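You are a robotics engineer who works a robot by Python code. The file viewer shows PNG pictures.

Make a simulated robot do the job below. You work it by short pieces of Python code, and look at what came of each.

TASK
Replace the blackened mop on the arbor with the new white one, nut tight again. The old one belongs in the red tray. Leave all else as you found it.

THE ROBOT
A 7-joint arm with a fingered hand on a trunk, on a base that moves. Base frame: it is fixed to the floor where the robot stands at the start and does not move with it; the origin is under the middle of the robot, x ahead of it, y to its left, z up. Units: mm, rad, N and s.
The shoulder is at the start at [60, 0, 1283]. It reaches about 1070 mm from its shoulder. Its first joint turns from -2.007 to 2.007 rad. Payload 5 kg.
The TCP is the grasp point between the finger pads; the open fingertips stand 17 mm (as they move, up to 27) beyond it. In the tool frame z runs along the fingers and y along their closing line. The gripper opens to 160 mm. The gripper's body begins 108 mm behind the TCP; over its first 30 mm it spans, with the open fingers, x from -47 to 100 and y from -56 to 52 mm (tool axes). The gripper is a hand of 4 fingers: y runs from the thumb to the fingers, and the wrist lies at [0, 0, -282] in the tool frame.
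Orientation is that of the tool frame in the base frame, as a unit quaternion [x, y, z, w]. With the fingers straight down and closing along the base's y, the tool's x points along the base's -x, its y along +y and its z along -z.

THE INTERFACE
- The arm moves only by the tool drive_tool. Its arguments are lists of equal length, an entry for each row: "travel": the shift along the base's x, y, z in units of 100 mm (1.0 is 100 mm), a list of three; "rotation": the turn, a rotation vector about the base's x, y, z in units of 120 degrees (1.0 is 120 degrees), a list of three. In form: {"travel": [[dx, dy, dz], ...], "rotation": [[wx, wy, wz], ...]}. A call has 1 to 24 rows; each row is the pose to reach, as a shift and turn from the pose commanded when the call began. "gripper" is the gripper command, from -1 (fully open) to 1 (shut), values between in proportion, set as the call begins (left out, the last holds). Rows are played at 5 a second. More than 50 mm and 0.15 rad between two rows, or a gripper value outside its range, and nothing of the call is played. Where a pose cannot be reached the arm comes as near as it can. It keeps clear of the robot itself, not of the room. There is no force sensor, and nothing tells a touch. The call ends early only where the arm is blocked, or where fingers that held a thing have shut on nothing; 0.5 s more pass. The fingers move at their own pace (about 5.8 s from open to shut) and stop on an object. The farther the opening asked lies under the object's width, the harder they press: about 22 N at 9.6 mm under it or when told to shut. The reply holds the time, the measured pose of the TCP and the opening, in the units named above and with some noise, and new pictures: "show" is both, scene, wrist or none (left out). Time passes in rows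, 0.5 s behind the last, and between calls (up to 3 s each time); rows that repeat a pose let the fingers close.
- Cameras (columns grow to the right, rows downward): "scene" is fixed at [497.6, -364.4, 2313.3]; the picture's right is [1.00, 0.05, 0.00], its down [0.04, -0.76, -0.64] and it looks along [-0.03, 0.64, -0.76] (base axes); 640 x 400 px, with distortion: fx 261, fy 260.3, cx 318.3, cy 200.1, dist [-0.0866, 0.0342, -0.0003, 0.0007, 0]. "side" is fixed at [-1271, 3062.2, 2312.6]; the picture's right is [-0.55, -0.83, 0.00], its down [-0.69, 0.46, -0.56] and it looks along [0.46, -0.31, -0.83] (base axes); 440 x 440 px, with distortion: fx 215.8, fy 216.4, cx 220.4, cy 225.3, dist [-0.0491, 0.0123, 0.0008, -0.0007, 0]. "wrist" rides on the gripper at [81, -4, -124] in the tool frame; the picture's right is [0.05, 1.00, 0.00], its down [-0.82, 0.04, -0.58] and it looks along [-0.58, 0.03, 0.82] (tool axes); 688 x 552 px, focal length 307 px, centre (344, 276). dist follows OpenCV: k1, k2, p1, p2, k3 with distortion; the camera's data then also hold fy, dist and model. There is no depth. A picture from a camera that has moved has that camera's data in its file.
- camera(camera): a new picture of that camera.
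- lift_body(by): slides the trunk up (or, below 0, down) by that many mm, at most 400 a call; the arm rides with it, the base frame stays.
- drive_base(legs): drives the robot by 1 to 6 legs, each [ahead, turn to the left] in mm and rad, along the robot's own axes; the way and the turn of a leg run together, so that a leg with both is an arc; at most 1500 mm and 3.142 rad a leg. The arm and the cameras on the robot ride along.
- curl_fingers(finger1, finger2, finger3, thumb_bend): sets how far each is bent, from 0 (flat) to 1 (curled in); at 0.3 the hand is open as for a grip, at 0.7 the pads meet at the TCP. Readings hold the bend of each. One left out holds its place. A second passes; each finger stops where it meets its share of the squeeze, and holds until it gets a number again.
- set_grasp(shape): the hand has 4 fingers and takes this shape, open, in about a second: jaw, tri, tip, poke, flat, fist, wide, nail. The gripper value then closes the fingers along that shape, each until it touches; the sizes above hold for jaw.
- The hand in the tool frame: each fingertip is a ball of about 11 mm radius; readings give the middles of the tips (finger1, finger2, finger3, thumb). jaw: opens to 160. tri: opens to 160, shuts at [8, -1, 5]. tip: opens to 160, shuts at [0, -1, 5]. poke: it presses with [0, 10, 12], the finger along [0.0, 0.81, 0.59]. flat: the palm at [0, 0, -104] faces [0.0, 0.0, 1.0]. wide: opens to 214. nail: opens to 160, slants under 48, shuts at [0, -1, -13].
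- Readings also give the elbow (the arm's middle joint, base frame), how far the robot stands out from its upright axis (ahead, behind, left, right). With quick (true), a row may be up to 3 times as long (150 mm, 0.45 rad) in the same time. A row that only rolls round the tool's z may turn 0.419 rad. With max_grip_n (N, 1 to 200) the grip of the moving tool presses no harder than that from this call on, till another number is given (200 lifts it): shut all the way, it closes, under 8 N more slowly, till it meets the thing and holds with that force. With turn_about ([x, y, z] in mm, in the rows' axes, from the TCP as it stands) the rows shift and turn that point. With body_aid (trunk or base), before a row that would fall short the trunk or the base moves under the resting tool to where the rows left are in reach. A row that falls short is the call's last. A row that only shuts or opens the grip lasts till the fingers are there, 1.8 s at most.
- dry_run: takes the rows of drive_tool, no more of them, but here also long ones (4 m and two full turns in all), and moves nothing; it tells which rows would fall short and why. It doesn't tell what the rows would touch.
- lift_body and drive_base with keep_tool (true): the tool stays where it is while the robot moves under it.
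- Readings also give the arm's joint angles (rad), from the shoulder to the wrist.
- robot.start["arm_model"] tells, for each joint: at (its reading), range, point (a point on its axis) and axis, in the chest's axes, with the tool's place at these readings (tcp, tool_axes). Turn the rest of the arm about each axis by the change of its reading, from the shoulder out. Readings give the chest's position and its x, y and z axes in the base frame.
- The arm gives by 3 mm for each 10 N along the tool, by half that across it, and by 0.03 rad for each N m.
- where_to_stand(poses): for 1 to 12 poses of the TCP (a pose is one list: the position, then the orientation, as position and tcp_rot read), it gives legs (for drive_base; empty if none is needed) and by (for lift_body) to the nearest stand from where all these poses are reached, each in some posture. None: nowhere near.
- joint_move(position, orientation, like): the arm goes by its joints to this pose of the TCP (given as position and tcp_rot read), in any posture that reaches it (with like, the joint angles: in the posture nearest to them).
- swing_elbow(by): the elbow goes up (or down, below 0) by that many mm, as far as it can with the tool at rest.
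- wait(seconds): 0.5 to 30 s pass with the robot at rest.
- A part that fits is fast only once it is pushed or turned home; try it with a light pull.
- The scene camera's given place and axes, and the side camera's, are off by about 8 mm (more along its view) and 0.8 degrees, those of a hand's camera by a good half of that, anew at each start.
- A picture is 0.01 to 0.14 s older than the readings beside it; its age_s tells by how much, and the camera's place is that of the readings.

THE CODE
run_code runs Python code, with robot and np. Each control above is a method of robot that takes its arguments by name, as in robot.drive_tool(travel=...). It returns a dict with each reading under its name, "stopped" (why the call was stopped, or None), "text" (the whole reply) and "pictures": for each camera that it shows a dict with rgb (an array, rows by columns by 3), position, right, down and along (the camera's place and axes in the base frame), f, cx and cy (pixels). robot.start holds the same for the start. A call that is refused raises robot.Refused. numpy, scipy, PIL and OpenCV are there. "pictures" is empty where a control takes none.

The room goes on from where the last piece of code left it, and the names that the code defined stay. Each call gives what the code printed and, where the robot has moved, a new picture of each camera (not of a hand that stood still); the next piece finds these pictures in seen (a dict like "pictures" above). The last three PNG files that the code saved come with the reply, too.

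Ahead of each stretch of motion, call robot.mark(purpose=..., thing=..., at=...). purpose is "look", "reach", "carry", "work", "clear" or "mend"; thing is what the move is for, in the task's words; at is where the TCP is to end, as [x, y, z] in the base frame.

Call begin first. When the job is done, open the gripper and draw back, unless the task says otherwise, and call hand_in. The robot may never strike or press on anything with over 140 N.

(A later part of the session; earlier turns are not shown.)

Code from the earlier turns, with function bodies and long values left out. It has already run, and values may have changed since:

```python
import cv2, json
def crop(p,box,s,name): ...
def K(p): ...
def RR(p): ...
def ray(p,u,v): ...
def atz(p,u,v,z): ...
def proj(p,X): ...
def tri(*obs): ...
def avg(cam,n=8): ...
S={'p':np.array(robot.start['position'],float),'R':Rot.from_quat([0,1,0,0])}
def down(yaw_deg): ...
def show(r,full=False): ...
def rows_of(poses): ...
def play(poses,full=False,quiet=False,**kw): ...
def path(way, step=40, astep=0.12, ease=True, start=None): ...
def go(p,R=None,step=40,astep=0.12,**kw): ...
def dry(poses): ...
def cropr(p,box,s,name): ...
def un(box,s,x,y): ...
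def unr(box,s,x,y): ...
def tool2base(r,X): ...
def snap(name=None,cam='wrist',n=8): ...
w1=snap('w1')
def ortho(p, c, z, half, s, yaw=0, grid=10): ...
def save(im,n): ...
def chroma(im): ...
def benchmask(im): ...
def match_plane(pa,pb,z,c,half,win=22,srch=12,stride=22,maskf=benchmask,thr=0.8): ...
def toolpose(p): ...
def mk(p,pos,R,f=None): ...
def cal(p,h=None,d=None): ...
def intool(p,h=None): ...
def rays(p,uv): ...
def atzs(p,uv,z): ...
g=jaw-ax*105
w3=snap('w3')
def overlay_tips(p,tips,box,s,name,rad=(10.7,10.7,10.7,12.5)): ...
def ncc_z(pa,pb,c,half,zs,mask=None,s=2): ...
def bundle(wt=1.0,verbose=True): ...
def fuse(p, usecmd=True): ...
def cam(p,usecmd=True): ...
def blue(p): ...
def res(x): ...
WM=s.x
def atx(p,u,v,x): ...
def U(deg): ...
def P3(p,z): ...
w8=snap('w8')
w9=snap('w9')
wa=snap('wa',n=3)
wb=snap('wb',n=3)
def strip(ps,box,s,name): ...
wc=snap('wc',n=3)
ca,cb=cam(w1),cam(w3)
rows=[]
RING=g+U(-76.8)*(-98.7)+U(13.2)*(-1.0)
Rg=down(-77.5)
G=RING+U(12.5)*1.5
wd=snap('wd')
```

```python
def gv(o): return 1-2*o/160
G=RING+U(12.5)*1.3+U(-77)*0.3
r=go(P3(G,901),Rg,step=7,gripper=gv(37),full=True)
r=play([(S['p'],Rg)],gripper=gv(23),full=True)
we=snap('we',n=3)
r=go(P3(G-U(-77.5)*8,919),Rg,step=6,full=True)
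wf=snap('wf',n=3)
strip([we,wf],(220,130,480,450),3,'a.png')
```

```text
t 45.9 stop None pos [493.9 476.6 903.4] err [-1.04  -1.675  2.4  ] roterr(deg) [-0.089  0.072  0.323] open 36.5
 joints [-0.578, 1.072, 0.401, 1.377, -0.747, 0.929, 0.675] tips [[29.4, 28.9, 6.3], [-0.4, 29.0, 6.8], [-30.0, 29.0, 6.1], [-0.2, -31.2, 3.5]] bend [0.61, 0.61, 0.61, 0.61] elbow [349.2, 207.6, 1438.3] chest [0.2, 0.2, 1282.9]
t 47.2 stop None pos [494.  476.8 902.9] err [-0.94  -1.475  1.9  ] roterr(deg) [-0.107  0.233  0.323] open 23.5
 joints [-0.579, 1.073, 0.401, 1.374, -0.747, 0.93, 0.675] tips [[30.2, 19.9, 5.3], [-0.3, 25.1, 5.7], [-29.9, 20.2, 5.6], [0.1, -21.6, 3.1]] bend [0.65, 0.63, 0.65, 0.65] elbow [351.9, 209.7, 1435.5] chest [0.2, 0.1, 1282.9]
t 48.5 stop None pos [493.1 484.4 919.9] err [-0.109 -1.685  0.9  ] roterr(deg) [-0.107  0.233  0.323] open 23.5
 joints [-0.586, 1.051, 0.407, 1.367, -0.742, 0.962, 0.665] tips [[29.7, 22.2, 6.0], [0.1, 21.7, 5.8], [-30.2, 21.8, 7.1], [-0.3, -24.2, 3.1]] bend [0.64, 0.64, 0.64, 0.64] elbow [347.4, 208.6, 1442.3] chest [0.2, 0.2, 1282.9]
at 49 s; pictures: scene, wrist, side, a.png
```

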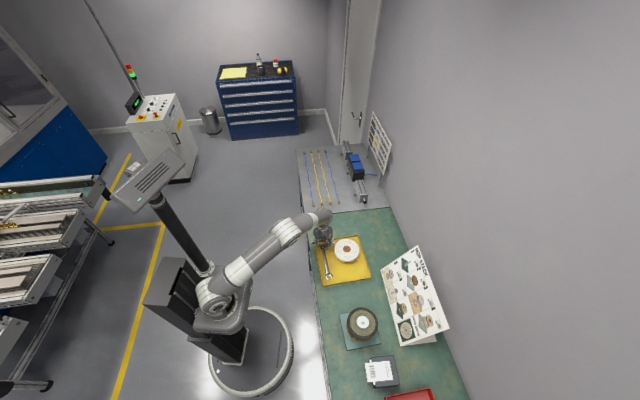

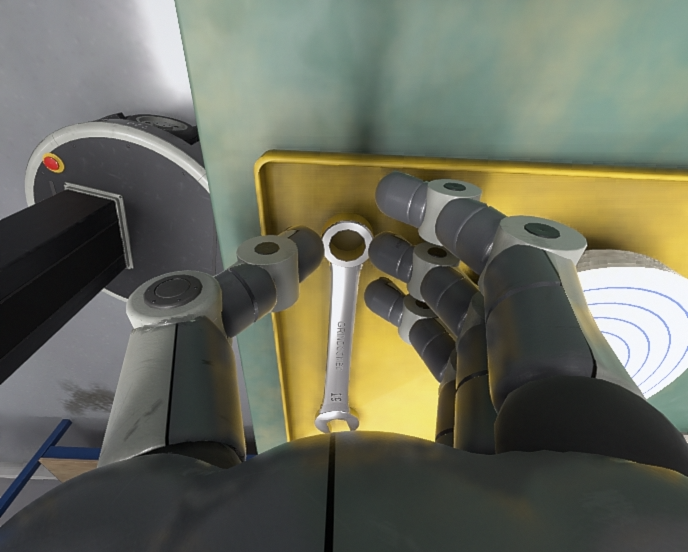

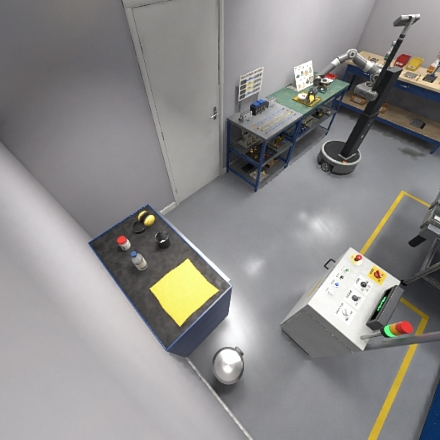

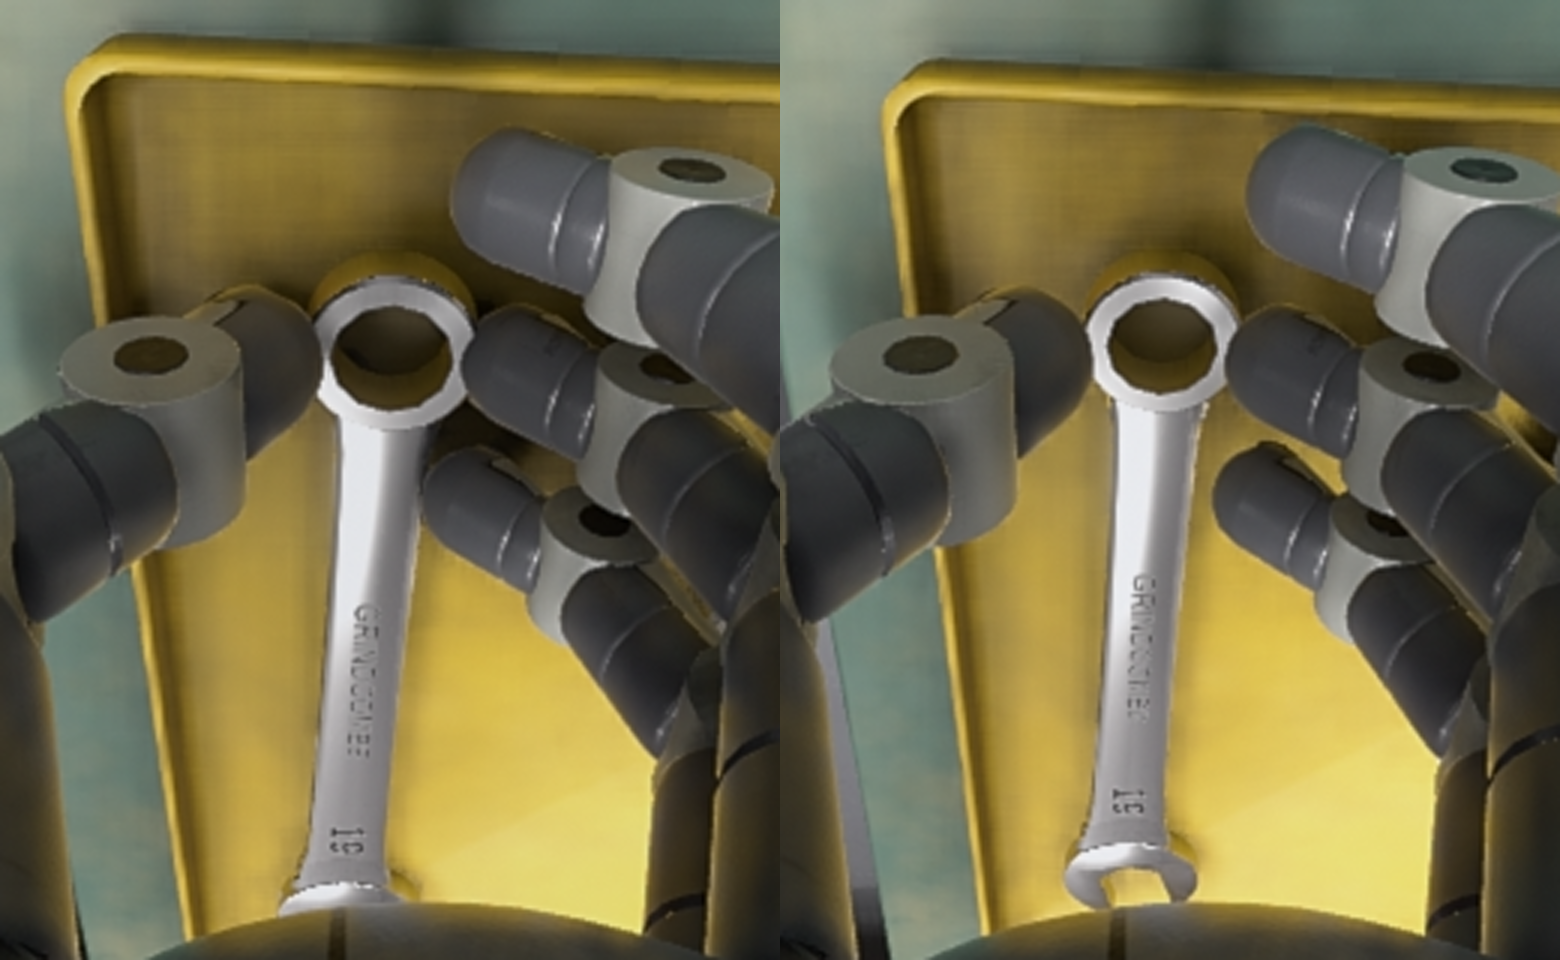

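```python
def AL(a,l,z): return P3(g+U(-76.8)*a+U(13.2)*l,z)
def al(p): d=np.array(p)-g; return np.array([d@U(-76.8),d@U(13.2),p[2]])
cf=cam(wf); print([al(atz(cf,*un((220,130),3,x-780,y),891)) for x,y in [(1152,450),(1140,650),(1130,800)]])
l0=al(atz(cf,*un((220,130),3,1136-780,720),891))[1]; print(l0)
robot.mark(purpose='mend',thing='spanner',at=AL(41,14,902).tolist())
Rg=down(-78.3)
r=play(path([(AL(5,l0+1.5,917),Rg)],step=35)+path([(AL(15,l0+1.3,912),Rg),(AL(15,l0+1.3,902),Rg)],step=7,start=(AL(5,l0+1.5,917),Rg)))
r=play([(S['p'],Rg)],gripper=gv(12.5),full=True)
Rg=down(-77.9)
r=go(AL(41,13.5,902),Rg,step=6,full=True)
wg=snap('wg')
save(ortho(cam(wg),g,891,(165,70),5,yaw=-76.8),'b.png')
```

```text
[array([-70.269,  -0.77 , 891.   ]), array([ -7.513,  -1.92 , 891.   ]), array([ 56.944,  -3.395, 891.   ])]
-2.3737635206024477
t 50.9 stop None pos [518.7 367.2 903.3] err [-0.795 -0.373  1.3  ] roterr(deg) [-0.161 -0.017  0.068] open 23.6
t 52.0 stop None pos [518.7 367.  904.3] err [-0.795 -0.573  2.3  ] roterr(deg) [-0.072 -0.089  0.068] open 13.3
 joints [-0.386, 0.965, 0.396, 1.618, -0.742, 0.78, 0.649] tips [[29.8, 15.1, 5.8], [0.4, 15.5, 4.4], [-29.2, 14.5, 6.0], [-0.6, -16.4, 3.0]] bend [0.68, 0.68, 0.68, 0.67] elbow [367.9, 143.3, 1470.5] chest [-0.7, -0.2, 1281.9]
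t 53.6 stop None pos [537.7 343.6 904.7] err [-1.921 -1.988  2.7  ] roterr(deg) [0.055 0.25  0.24 ] open 12.2
 joints [-0.332, 0.969, 0.4, 1.609, -0.738, 0.789, 0.579] tips [[29.7, 17.0, 6.9], [0.5, 16.2, 6.2], [-30.3, 17.0, 7.1], [-0.5, -19.2, 4.7]] bend [0.67, 0.67, 0.67, 0.67] elbow [373.4, 124.7, 1470.6] chest [-0.9, -0.3, 1281.9]
at 54 s; pictures: scene, wrist, side, b.png
```

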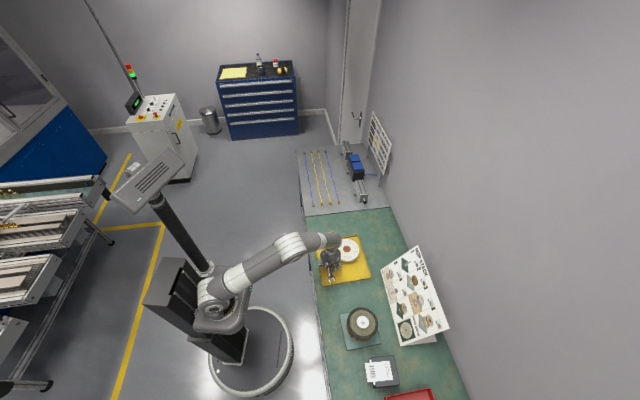

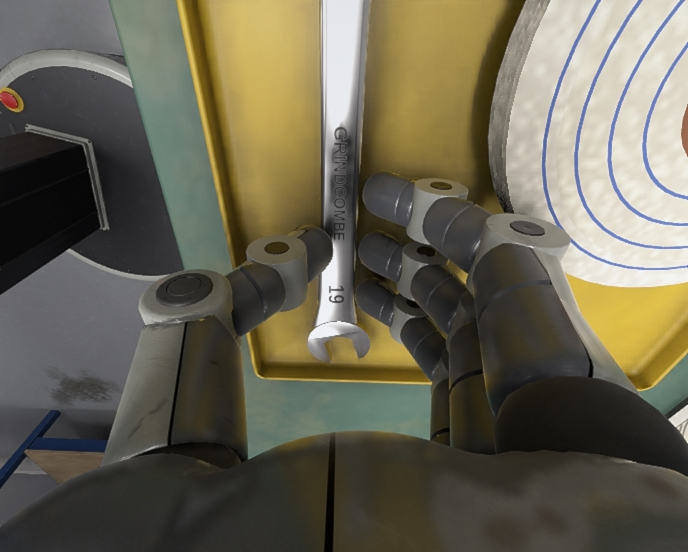

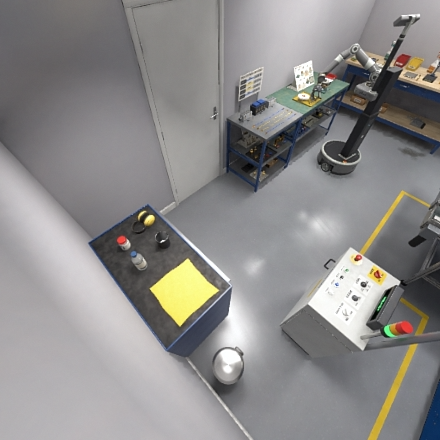

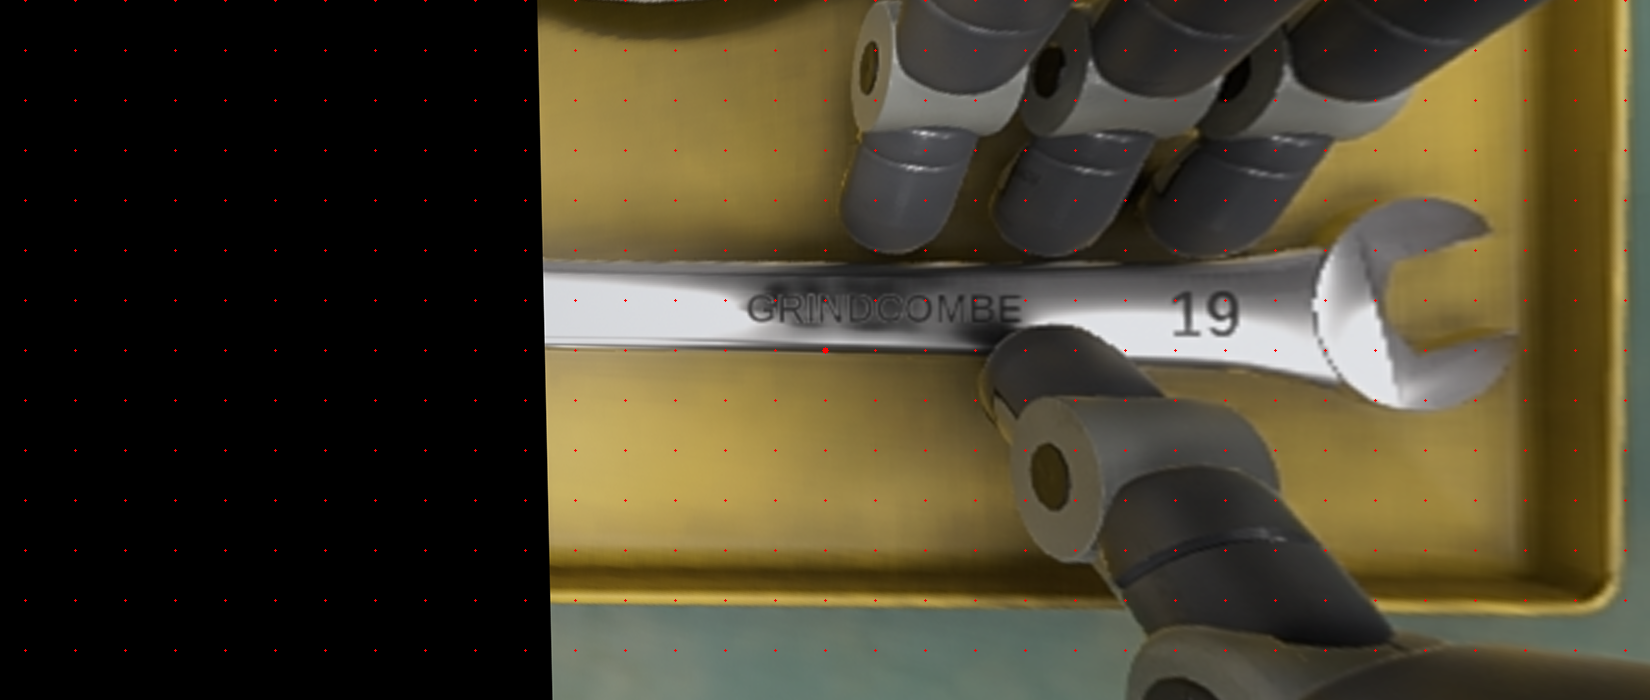

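```python
r=go(AL(51,18.7,902),Rg,step=6,full=True)
wg=snap('wg')
save(ortho(cam(wg),g,891,(165,70),5,yaw=-76.8),'b.png')
```

```text
t 54.5 stop None pos [545.2 337.1 903.7] err [-1.767  0.061  1.7  ] roterr(deg) [-0.034  0.322  0.151] open 12.3
 joints [-0.316, 0.97, 0.4, 1.602, -0.737, 0.794, 0.559] tips [[29.7, 17.0, 6.9], [0.5, 16.2, 6.2], [-30.3, 17.0, 7.1], [-0.5, -19.2, 4.7]] bend [0.67, 0.67, 0.67, 0.67] elbow [379.4, 118.5, 1468.6] chest [-0.9, -0.1, 1281.9]
at 54 s; pictures: scene, wrist, side, b.png
```

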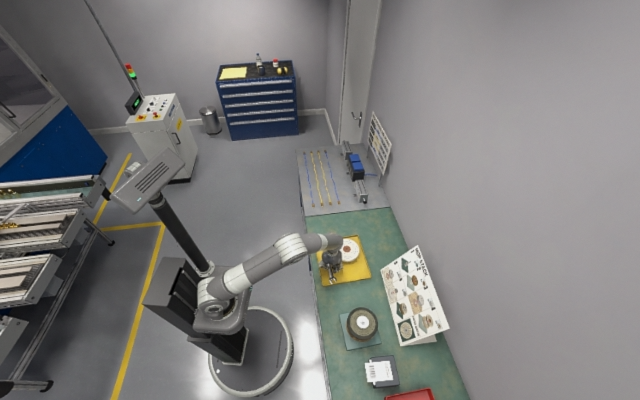

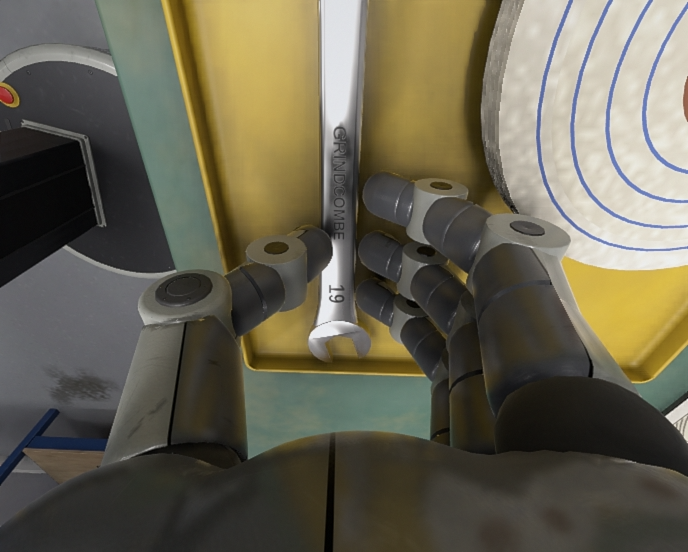

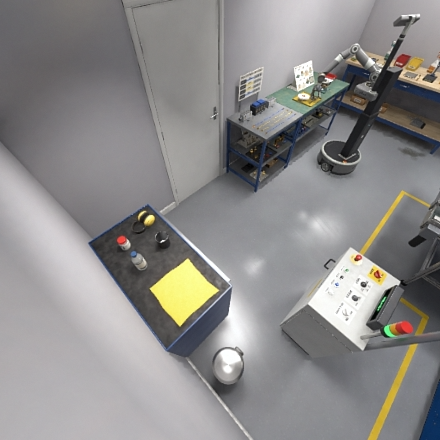

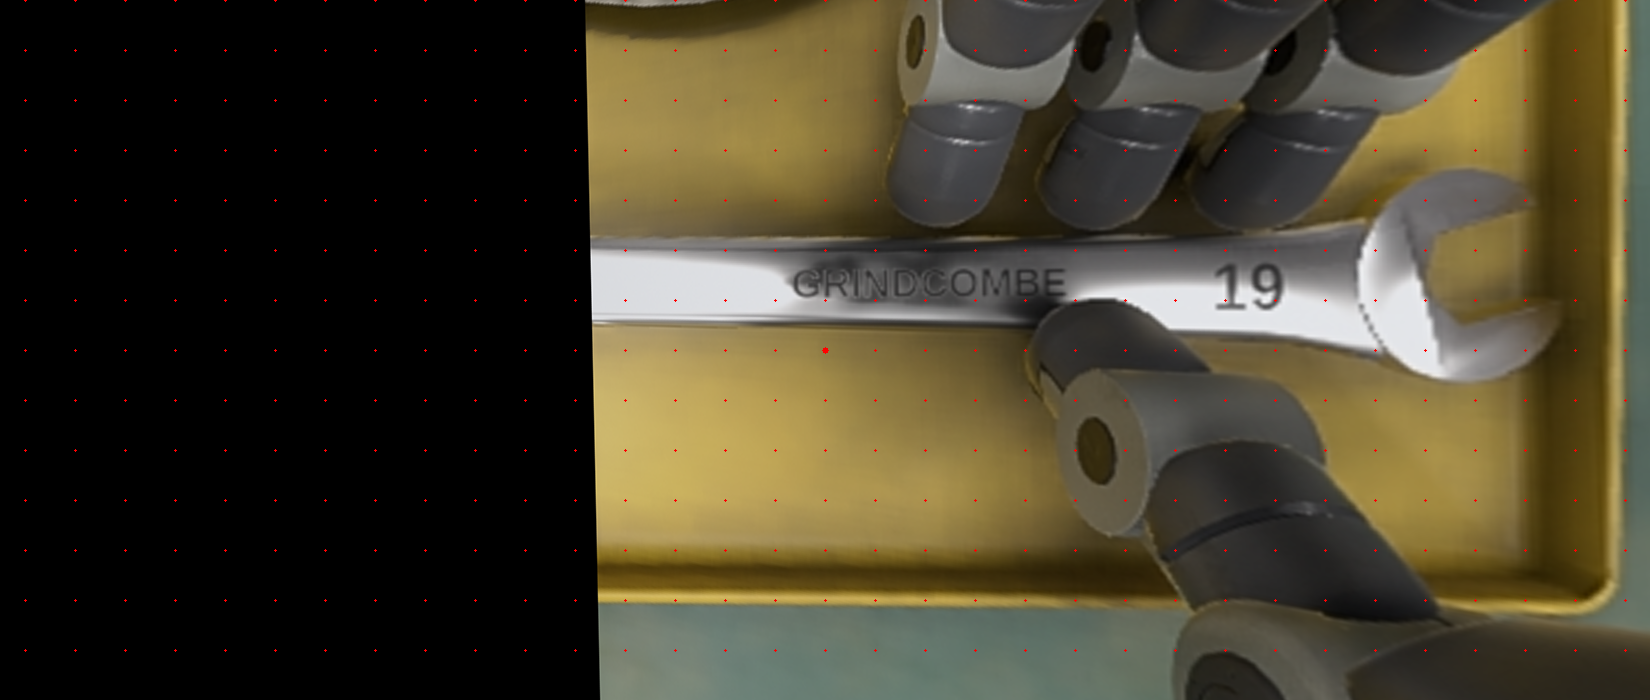

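```python
G=AL(46,13.4,884)
robot.mark(purpose='reach',thing='spanner',at=G.tolist())
p0=S['p'].copy()
play([(p0+[0,0,1],Rg)]+path([(P3(G,975),Rg)],step=30),gripper=gv(40))
robot.set_grasp(shape='nail')
Rg=down(102.8)
r=play(path([(P3(G,958),down(40)),(P3(G,935),Rg)],astep=0.148),gripper=0.68)
r=go(P3(G,900),Rg,step=14,full=True)
wh=snap('wh')
save(ortho(cam(wh),g,891,(165,70),5,yaw=-76.8),'b.png')
def sdist_mop(r):
    return al(np.array(r['position']))
print(sdist_mop(r),al(fuse(wh)[0]))
```

```text
t 55.8 stop None pos [539.7 340.3 976.2] err [-0.966 -0.397  1.2  ] roterr(deg) [0.   0.   0.24] open 39.0
t 61.7 stop None pos [538.7 341.5 935.3] err [-1.966  0.803  0.3  ] roterr(deg) [-0.197  0.304  0.113] open 25.4
t 63.0 stop None pos [539.7 339.5 898.5] err [-0.966 -1.197 -1.5  ] roterr(deg) [-0.108  0.232  0.023] open 25.4
 joints [-0.063, 1.131, 0.794, 1.614, -1.283, 1.009, -2.353] tips [[29.8, 124.4, -13.8], [0.3, 23.2, -12.2], [-30.4, 124.9, -15.7], [0.2, -26.3, -13.8]] bend [0.01, 0.69, 0.01, 0.54] elbow [418.4, 52.4, 1420.2] chest [-0.3, -0.3, 1280.5]
[ 46.945  12.187 898.5  ] [ 46.31   12.311 899.415]
at 63 s; pictures: scene, wrist, side, b.png
```

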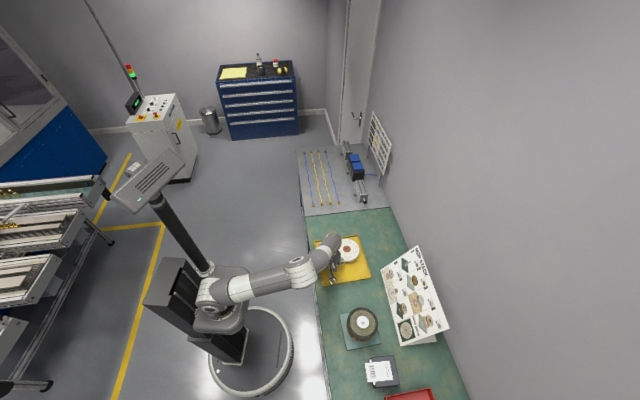

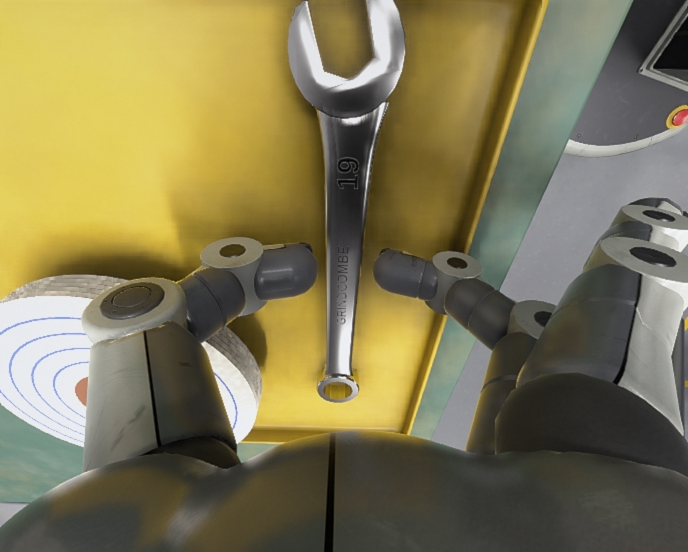

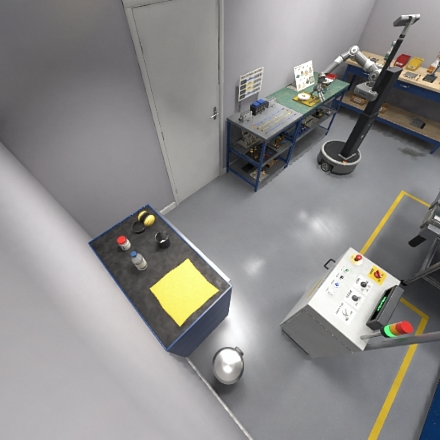

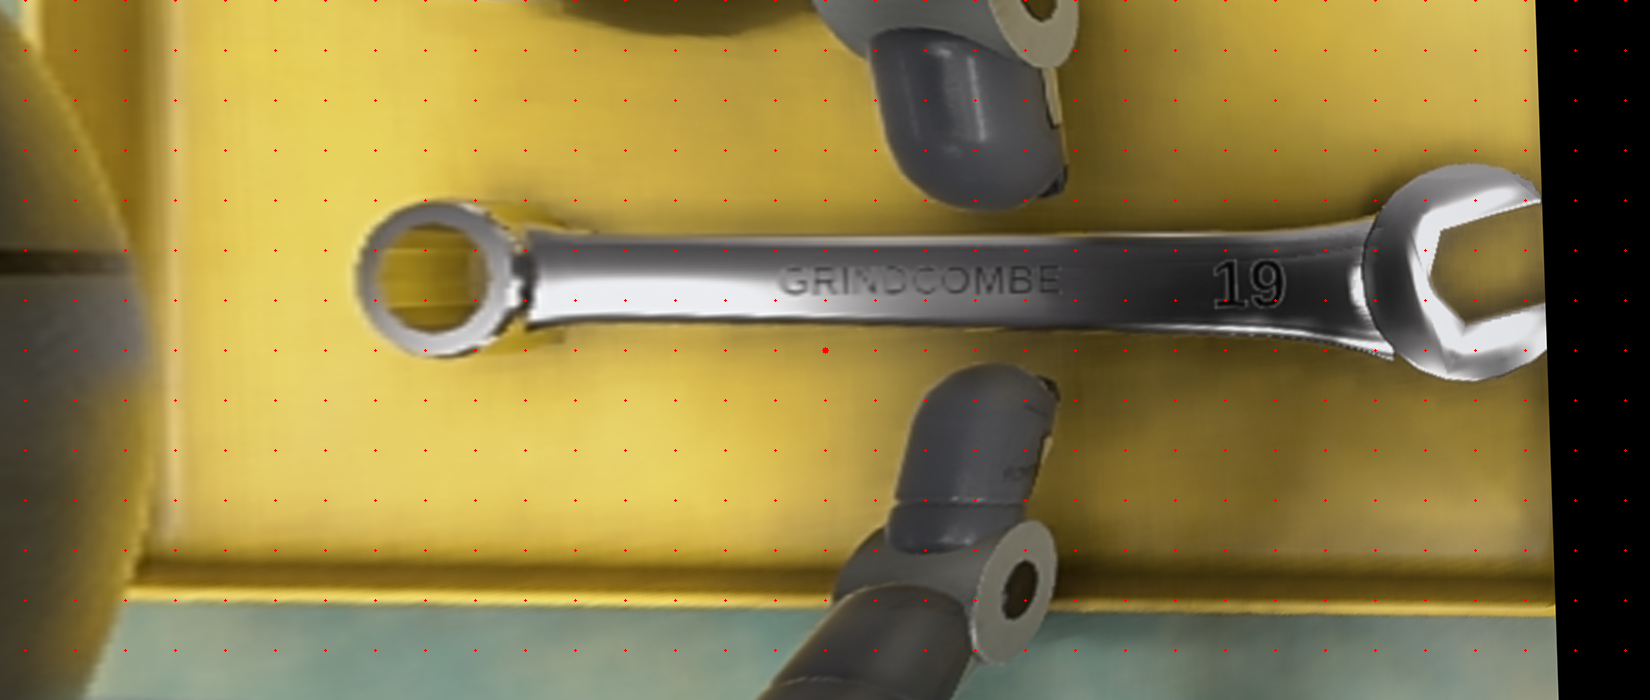

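```python
G=AL(45,14.6,884)
r=go(P3(G,880),Rg,step=7,full=True)
wi=snap('wi',n=3); print(toolpose(wi)[0])
r=play([(S['p'],Rg)],gripper=1.0,full=True)
wj=snap('wj',n=3); print(toolpose(wj)[0])
strip([wi,wj],(220,0,480,450),2.5,'a.png')
```

```text
t 64.0 stop None pos [539.6 340.4 881.6] err [-2.006 -1.544  1.6  ] roterr(deg) [0.053 0.251 0.113] open 25.8
 joints [-0.079, 1.162, 0.775, 1.592, -1.293, 0.988, -2.342] tips [[29.8, 124.4, -13.8], [0.3, 23.2, -12.2], [-30.4, 124.9, -15.7], [0.2, -24.9, -14.4]] bend [0.01, 0.7, 0.01, 0.54] elbow [424.3, 57.4, 1410.7] chest [-0.8, -0.6, 1280.7]
[539.888 341.018 882.097]
t 65.2 stop None pos [539.8 342.2 881.4] err [-1.806  0.256  1.4  ] roterr(deg) [0.053 0.251 0.113] open 17.4
 joints [-0.079, 1.162, 0.775, 1.593, -1.295, 0.986, -2.34] tips [[29.5, 117.9, -8.7], [0.2, 17.4, -12.6], [-30.9, 120.3, -11.2], [-0.5, -20.7, -15.1]] bend [0.06, 0.72, 0.06, 0.56] elbow [421.1, 58.1, 1407.8] chest [-0.6, -0.4, 1280.5]
[539.235 339.998 881.783]
at 65 s; pictures: scene, wrist, side, a.png
```

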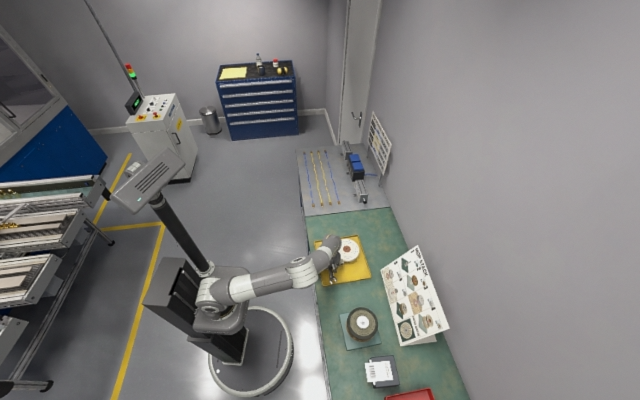

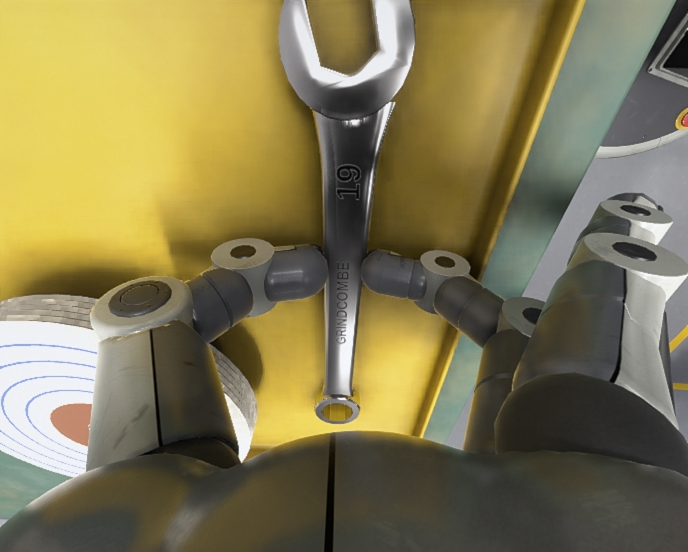

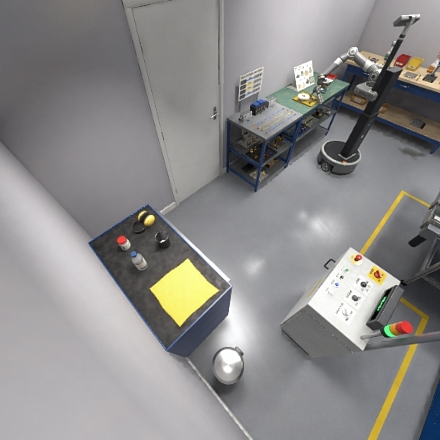

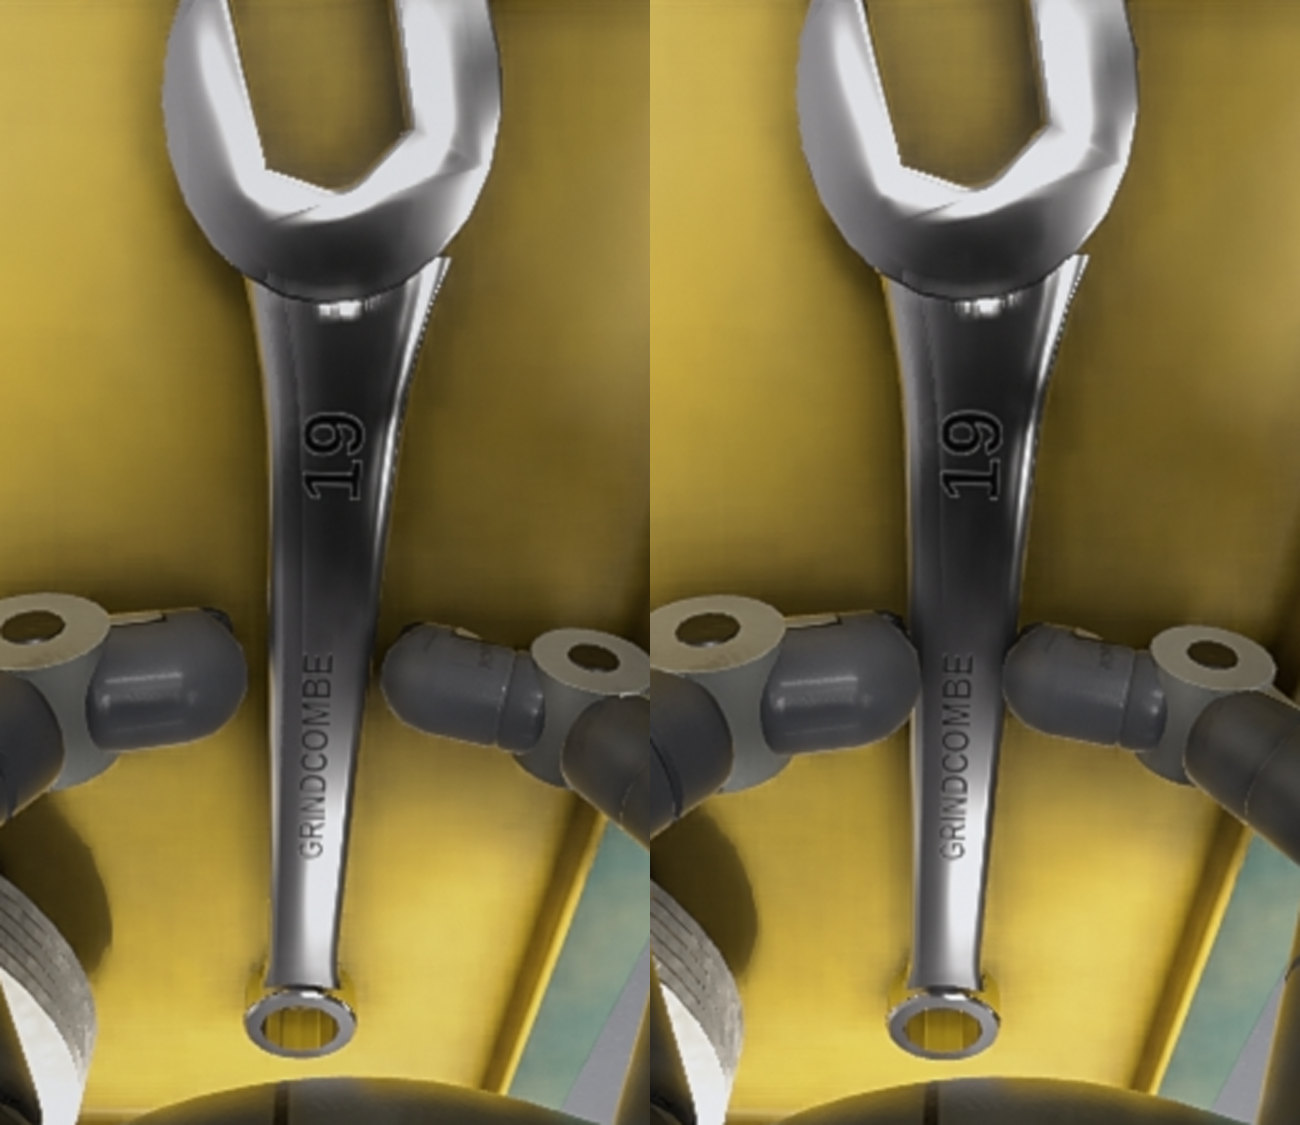

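```python
robot.mark(purpose='carry',thing='spanner',at=[735,-80,1040])
r=go(P3(G,908),Rg,step=7,full=True)
wk=snap('wk',n=3); print(toolpose(wk)[0])
strip([wj,wk],(220,0,480,450),2.5,'a.png')
```

```text
t 66.4 stop stopped in row 5: the held thing left the tool; the commanded pose is now the measured one pos [539.6 340.5 905.4] err [-2.006 -1.444 -2.6  ] roterr(deg) [-0.09   0.071 -0.138] open 2.0
 joints [-0.063, 1.117, 0.794, 1.614, -1.269, 1.014, -2.363] tips [[29.9, 123.7, -13.6], [-0.6, 9.9, -12.0], [-30.1, 122.9, -14.9], [0.0, -15.0, -14.1]] bend [0.01, 0.74, 0.03, 0.6] elbow [418.2, 53.1, 1427.0] chest [-0.4, -0.3, 1280.5]
time_s: 66.4
position: [539.6, 340.5, 905.4]
tcp_rot: [0.781, -0.625, 0.0, 0.001]
opening: 2.0
shape: nail
bend: [0.01, 0.74, 0.03, 0.6]
fingertips: [[29.9, 123.7, -13.6], [-0.6, 9.9, -12.0], [-30.1, 122.9, -14.9], [0.0, -15.0, -14.1]]
joint angles: [-0.063, 1.117, 0.794, 1.614, -1.269, 1.014, -2.363]
elbow: [418.2, 53.1, 1427.0]
joints allow a turn about the tool's z of: [6.283, -0.524]
trunk travel left (down, up): [-891.0, 99.0]
robot x, y, heading: [2.0, -0.7, -0.003]
stands out: [625.0, 302.0, 405.0, 345.0]
chest position: [-0.4, -0.3, 1280.5]
chest axes: [[1.0, 0.0, 0.0], [0.0, 1.0, -0.0001], [0.0, 0.0001, 1.0]]
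stopped in row 5: the held thing left the tool; the commanded pose is now the measured one
[538.658 339.337 905.27 ]
at 66 s; pictures: scene, wrist, side, a.png
```

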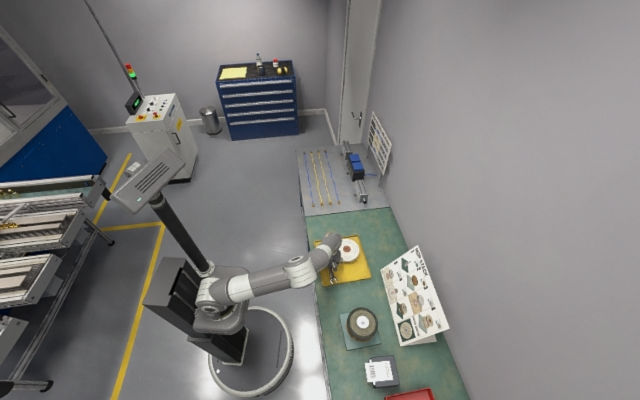

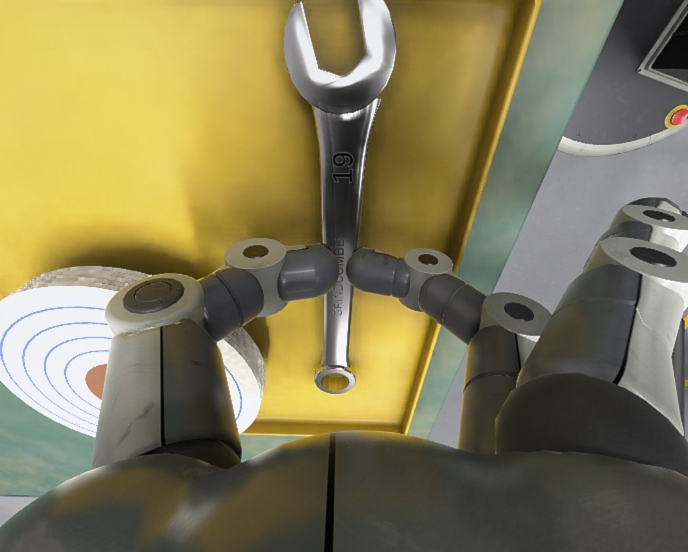

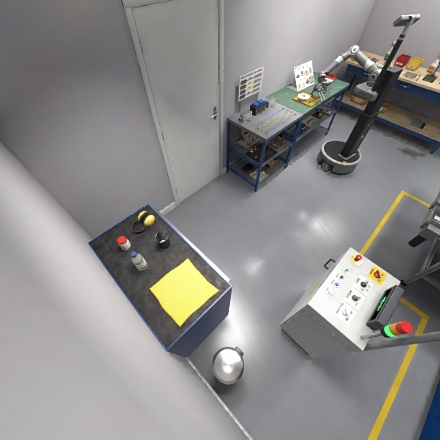

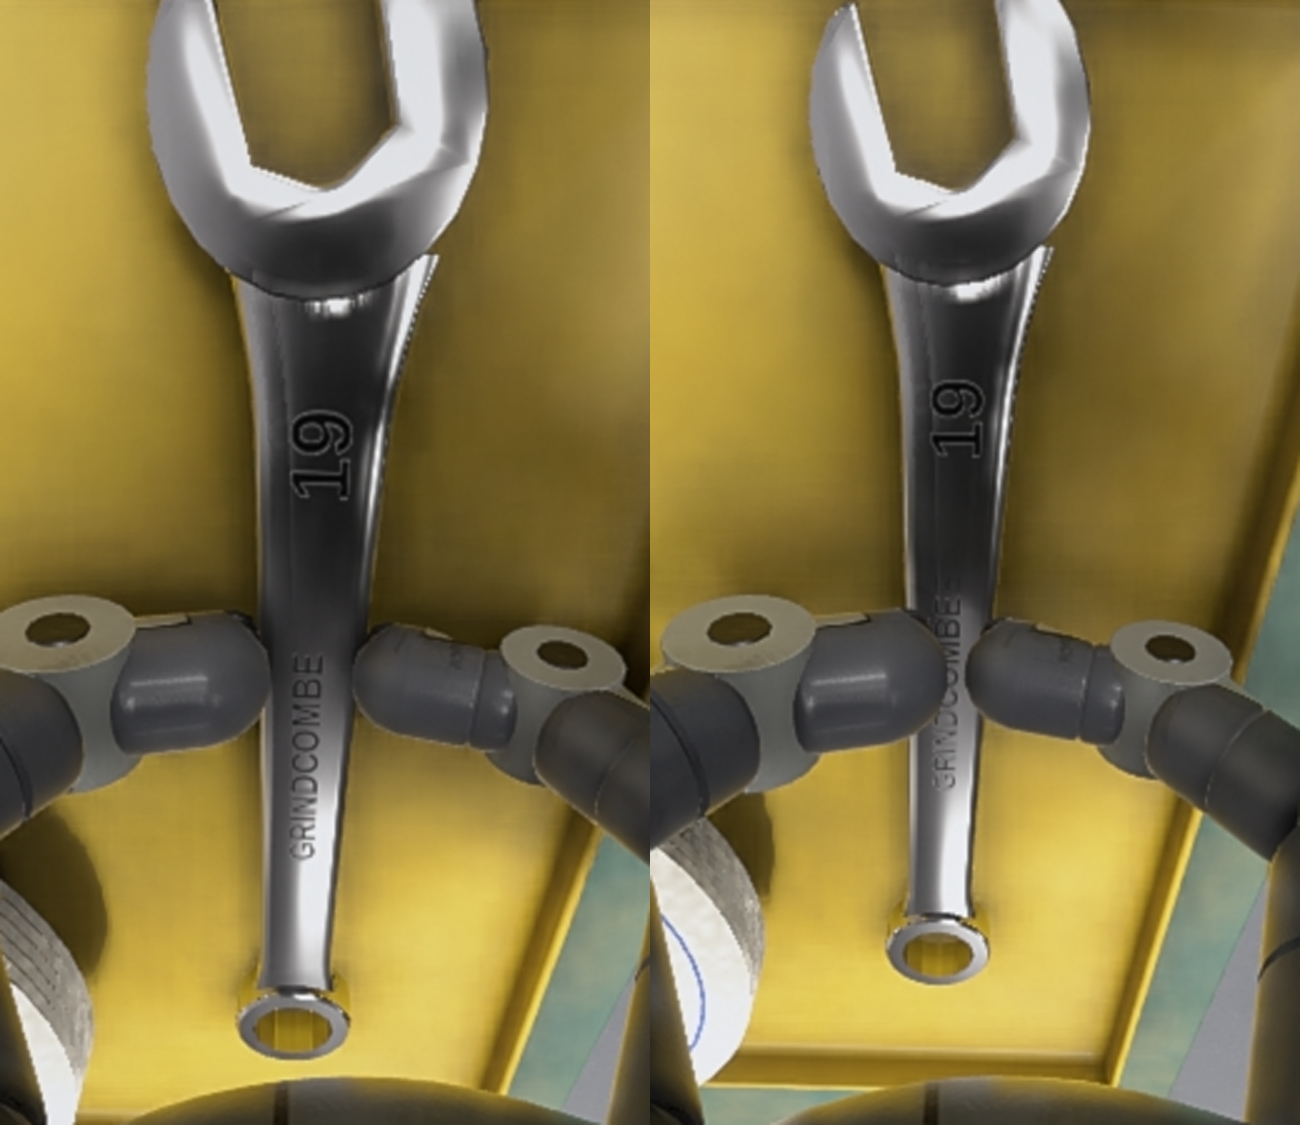

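```python
def circ(c,r,z,n=90): q=np.linspace(0,2*np.pi,n); return np.c_[c[0]+r*np.cos(q),c[1]+r*np.sin(q),np.full(n,z)]
def over(c,ptsets,box,s):
    im=cv2.resize(c['rgb'][box[1]:box[3],box[0]:box[2]],None,fx=s,fy=s,interpolation=cv2.INTER_CUBIC)
    for P in ptsets:
        for q in proj(c,P):
            cv2.circle(im,tuple(np.round((q-box[:2]+.5)*s-.5).astype(int).tolist()),1,(255,0,0),-1)
    return im
sets=[circ(WM,WM[3]+3*WM[4],WM[2]),circ(WM,23,WM[2],40),circ(WM,73.5,WM[2])]
ims=[over(cam(p,False),sets,(0,240,280,460),2.8) for p in (wh,wi,wj,wk)]
save(np.vstack([np.hstack(ims[:2]),np.hstack(ims[2:])]),'a.png')
def bright(im,gm=.6): return (255*(im/255.)**gm).astype(np.uint8)
save(np.vstack([bright(cv2.resize(p['rgb'][230:305,270:420],None,fx=6,fy=6,interpolation=cv2.INTER_CUBIC)) for p in (wi,wj)]),'b.png')
save(np.vstack([ortho(cam(p,False),AL(50,10,0),891,(110,35),6,yaw=-76.8) for p in (wh,wj,wk)]),'c.png')
```

```text
at 66 s; pictures: a.png, b.png, c.png
```

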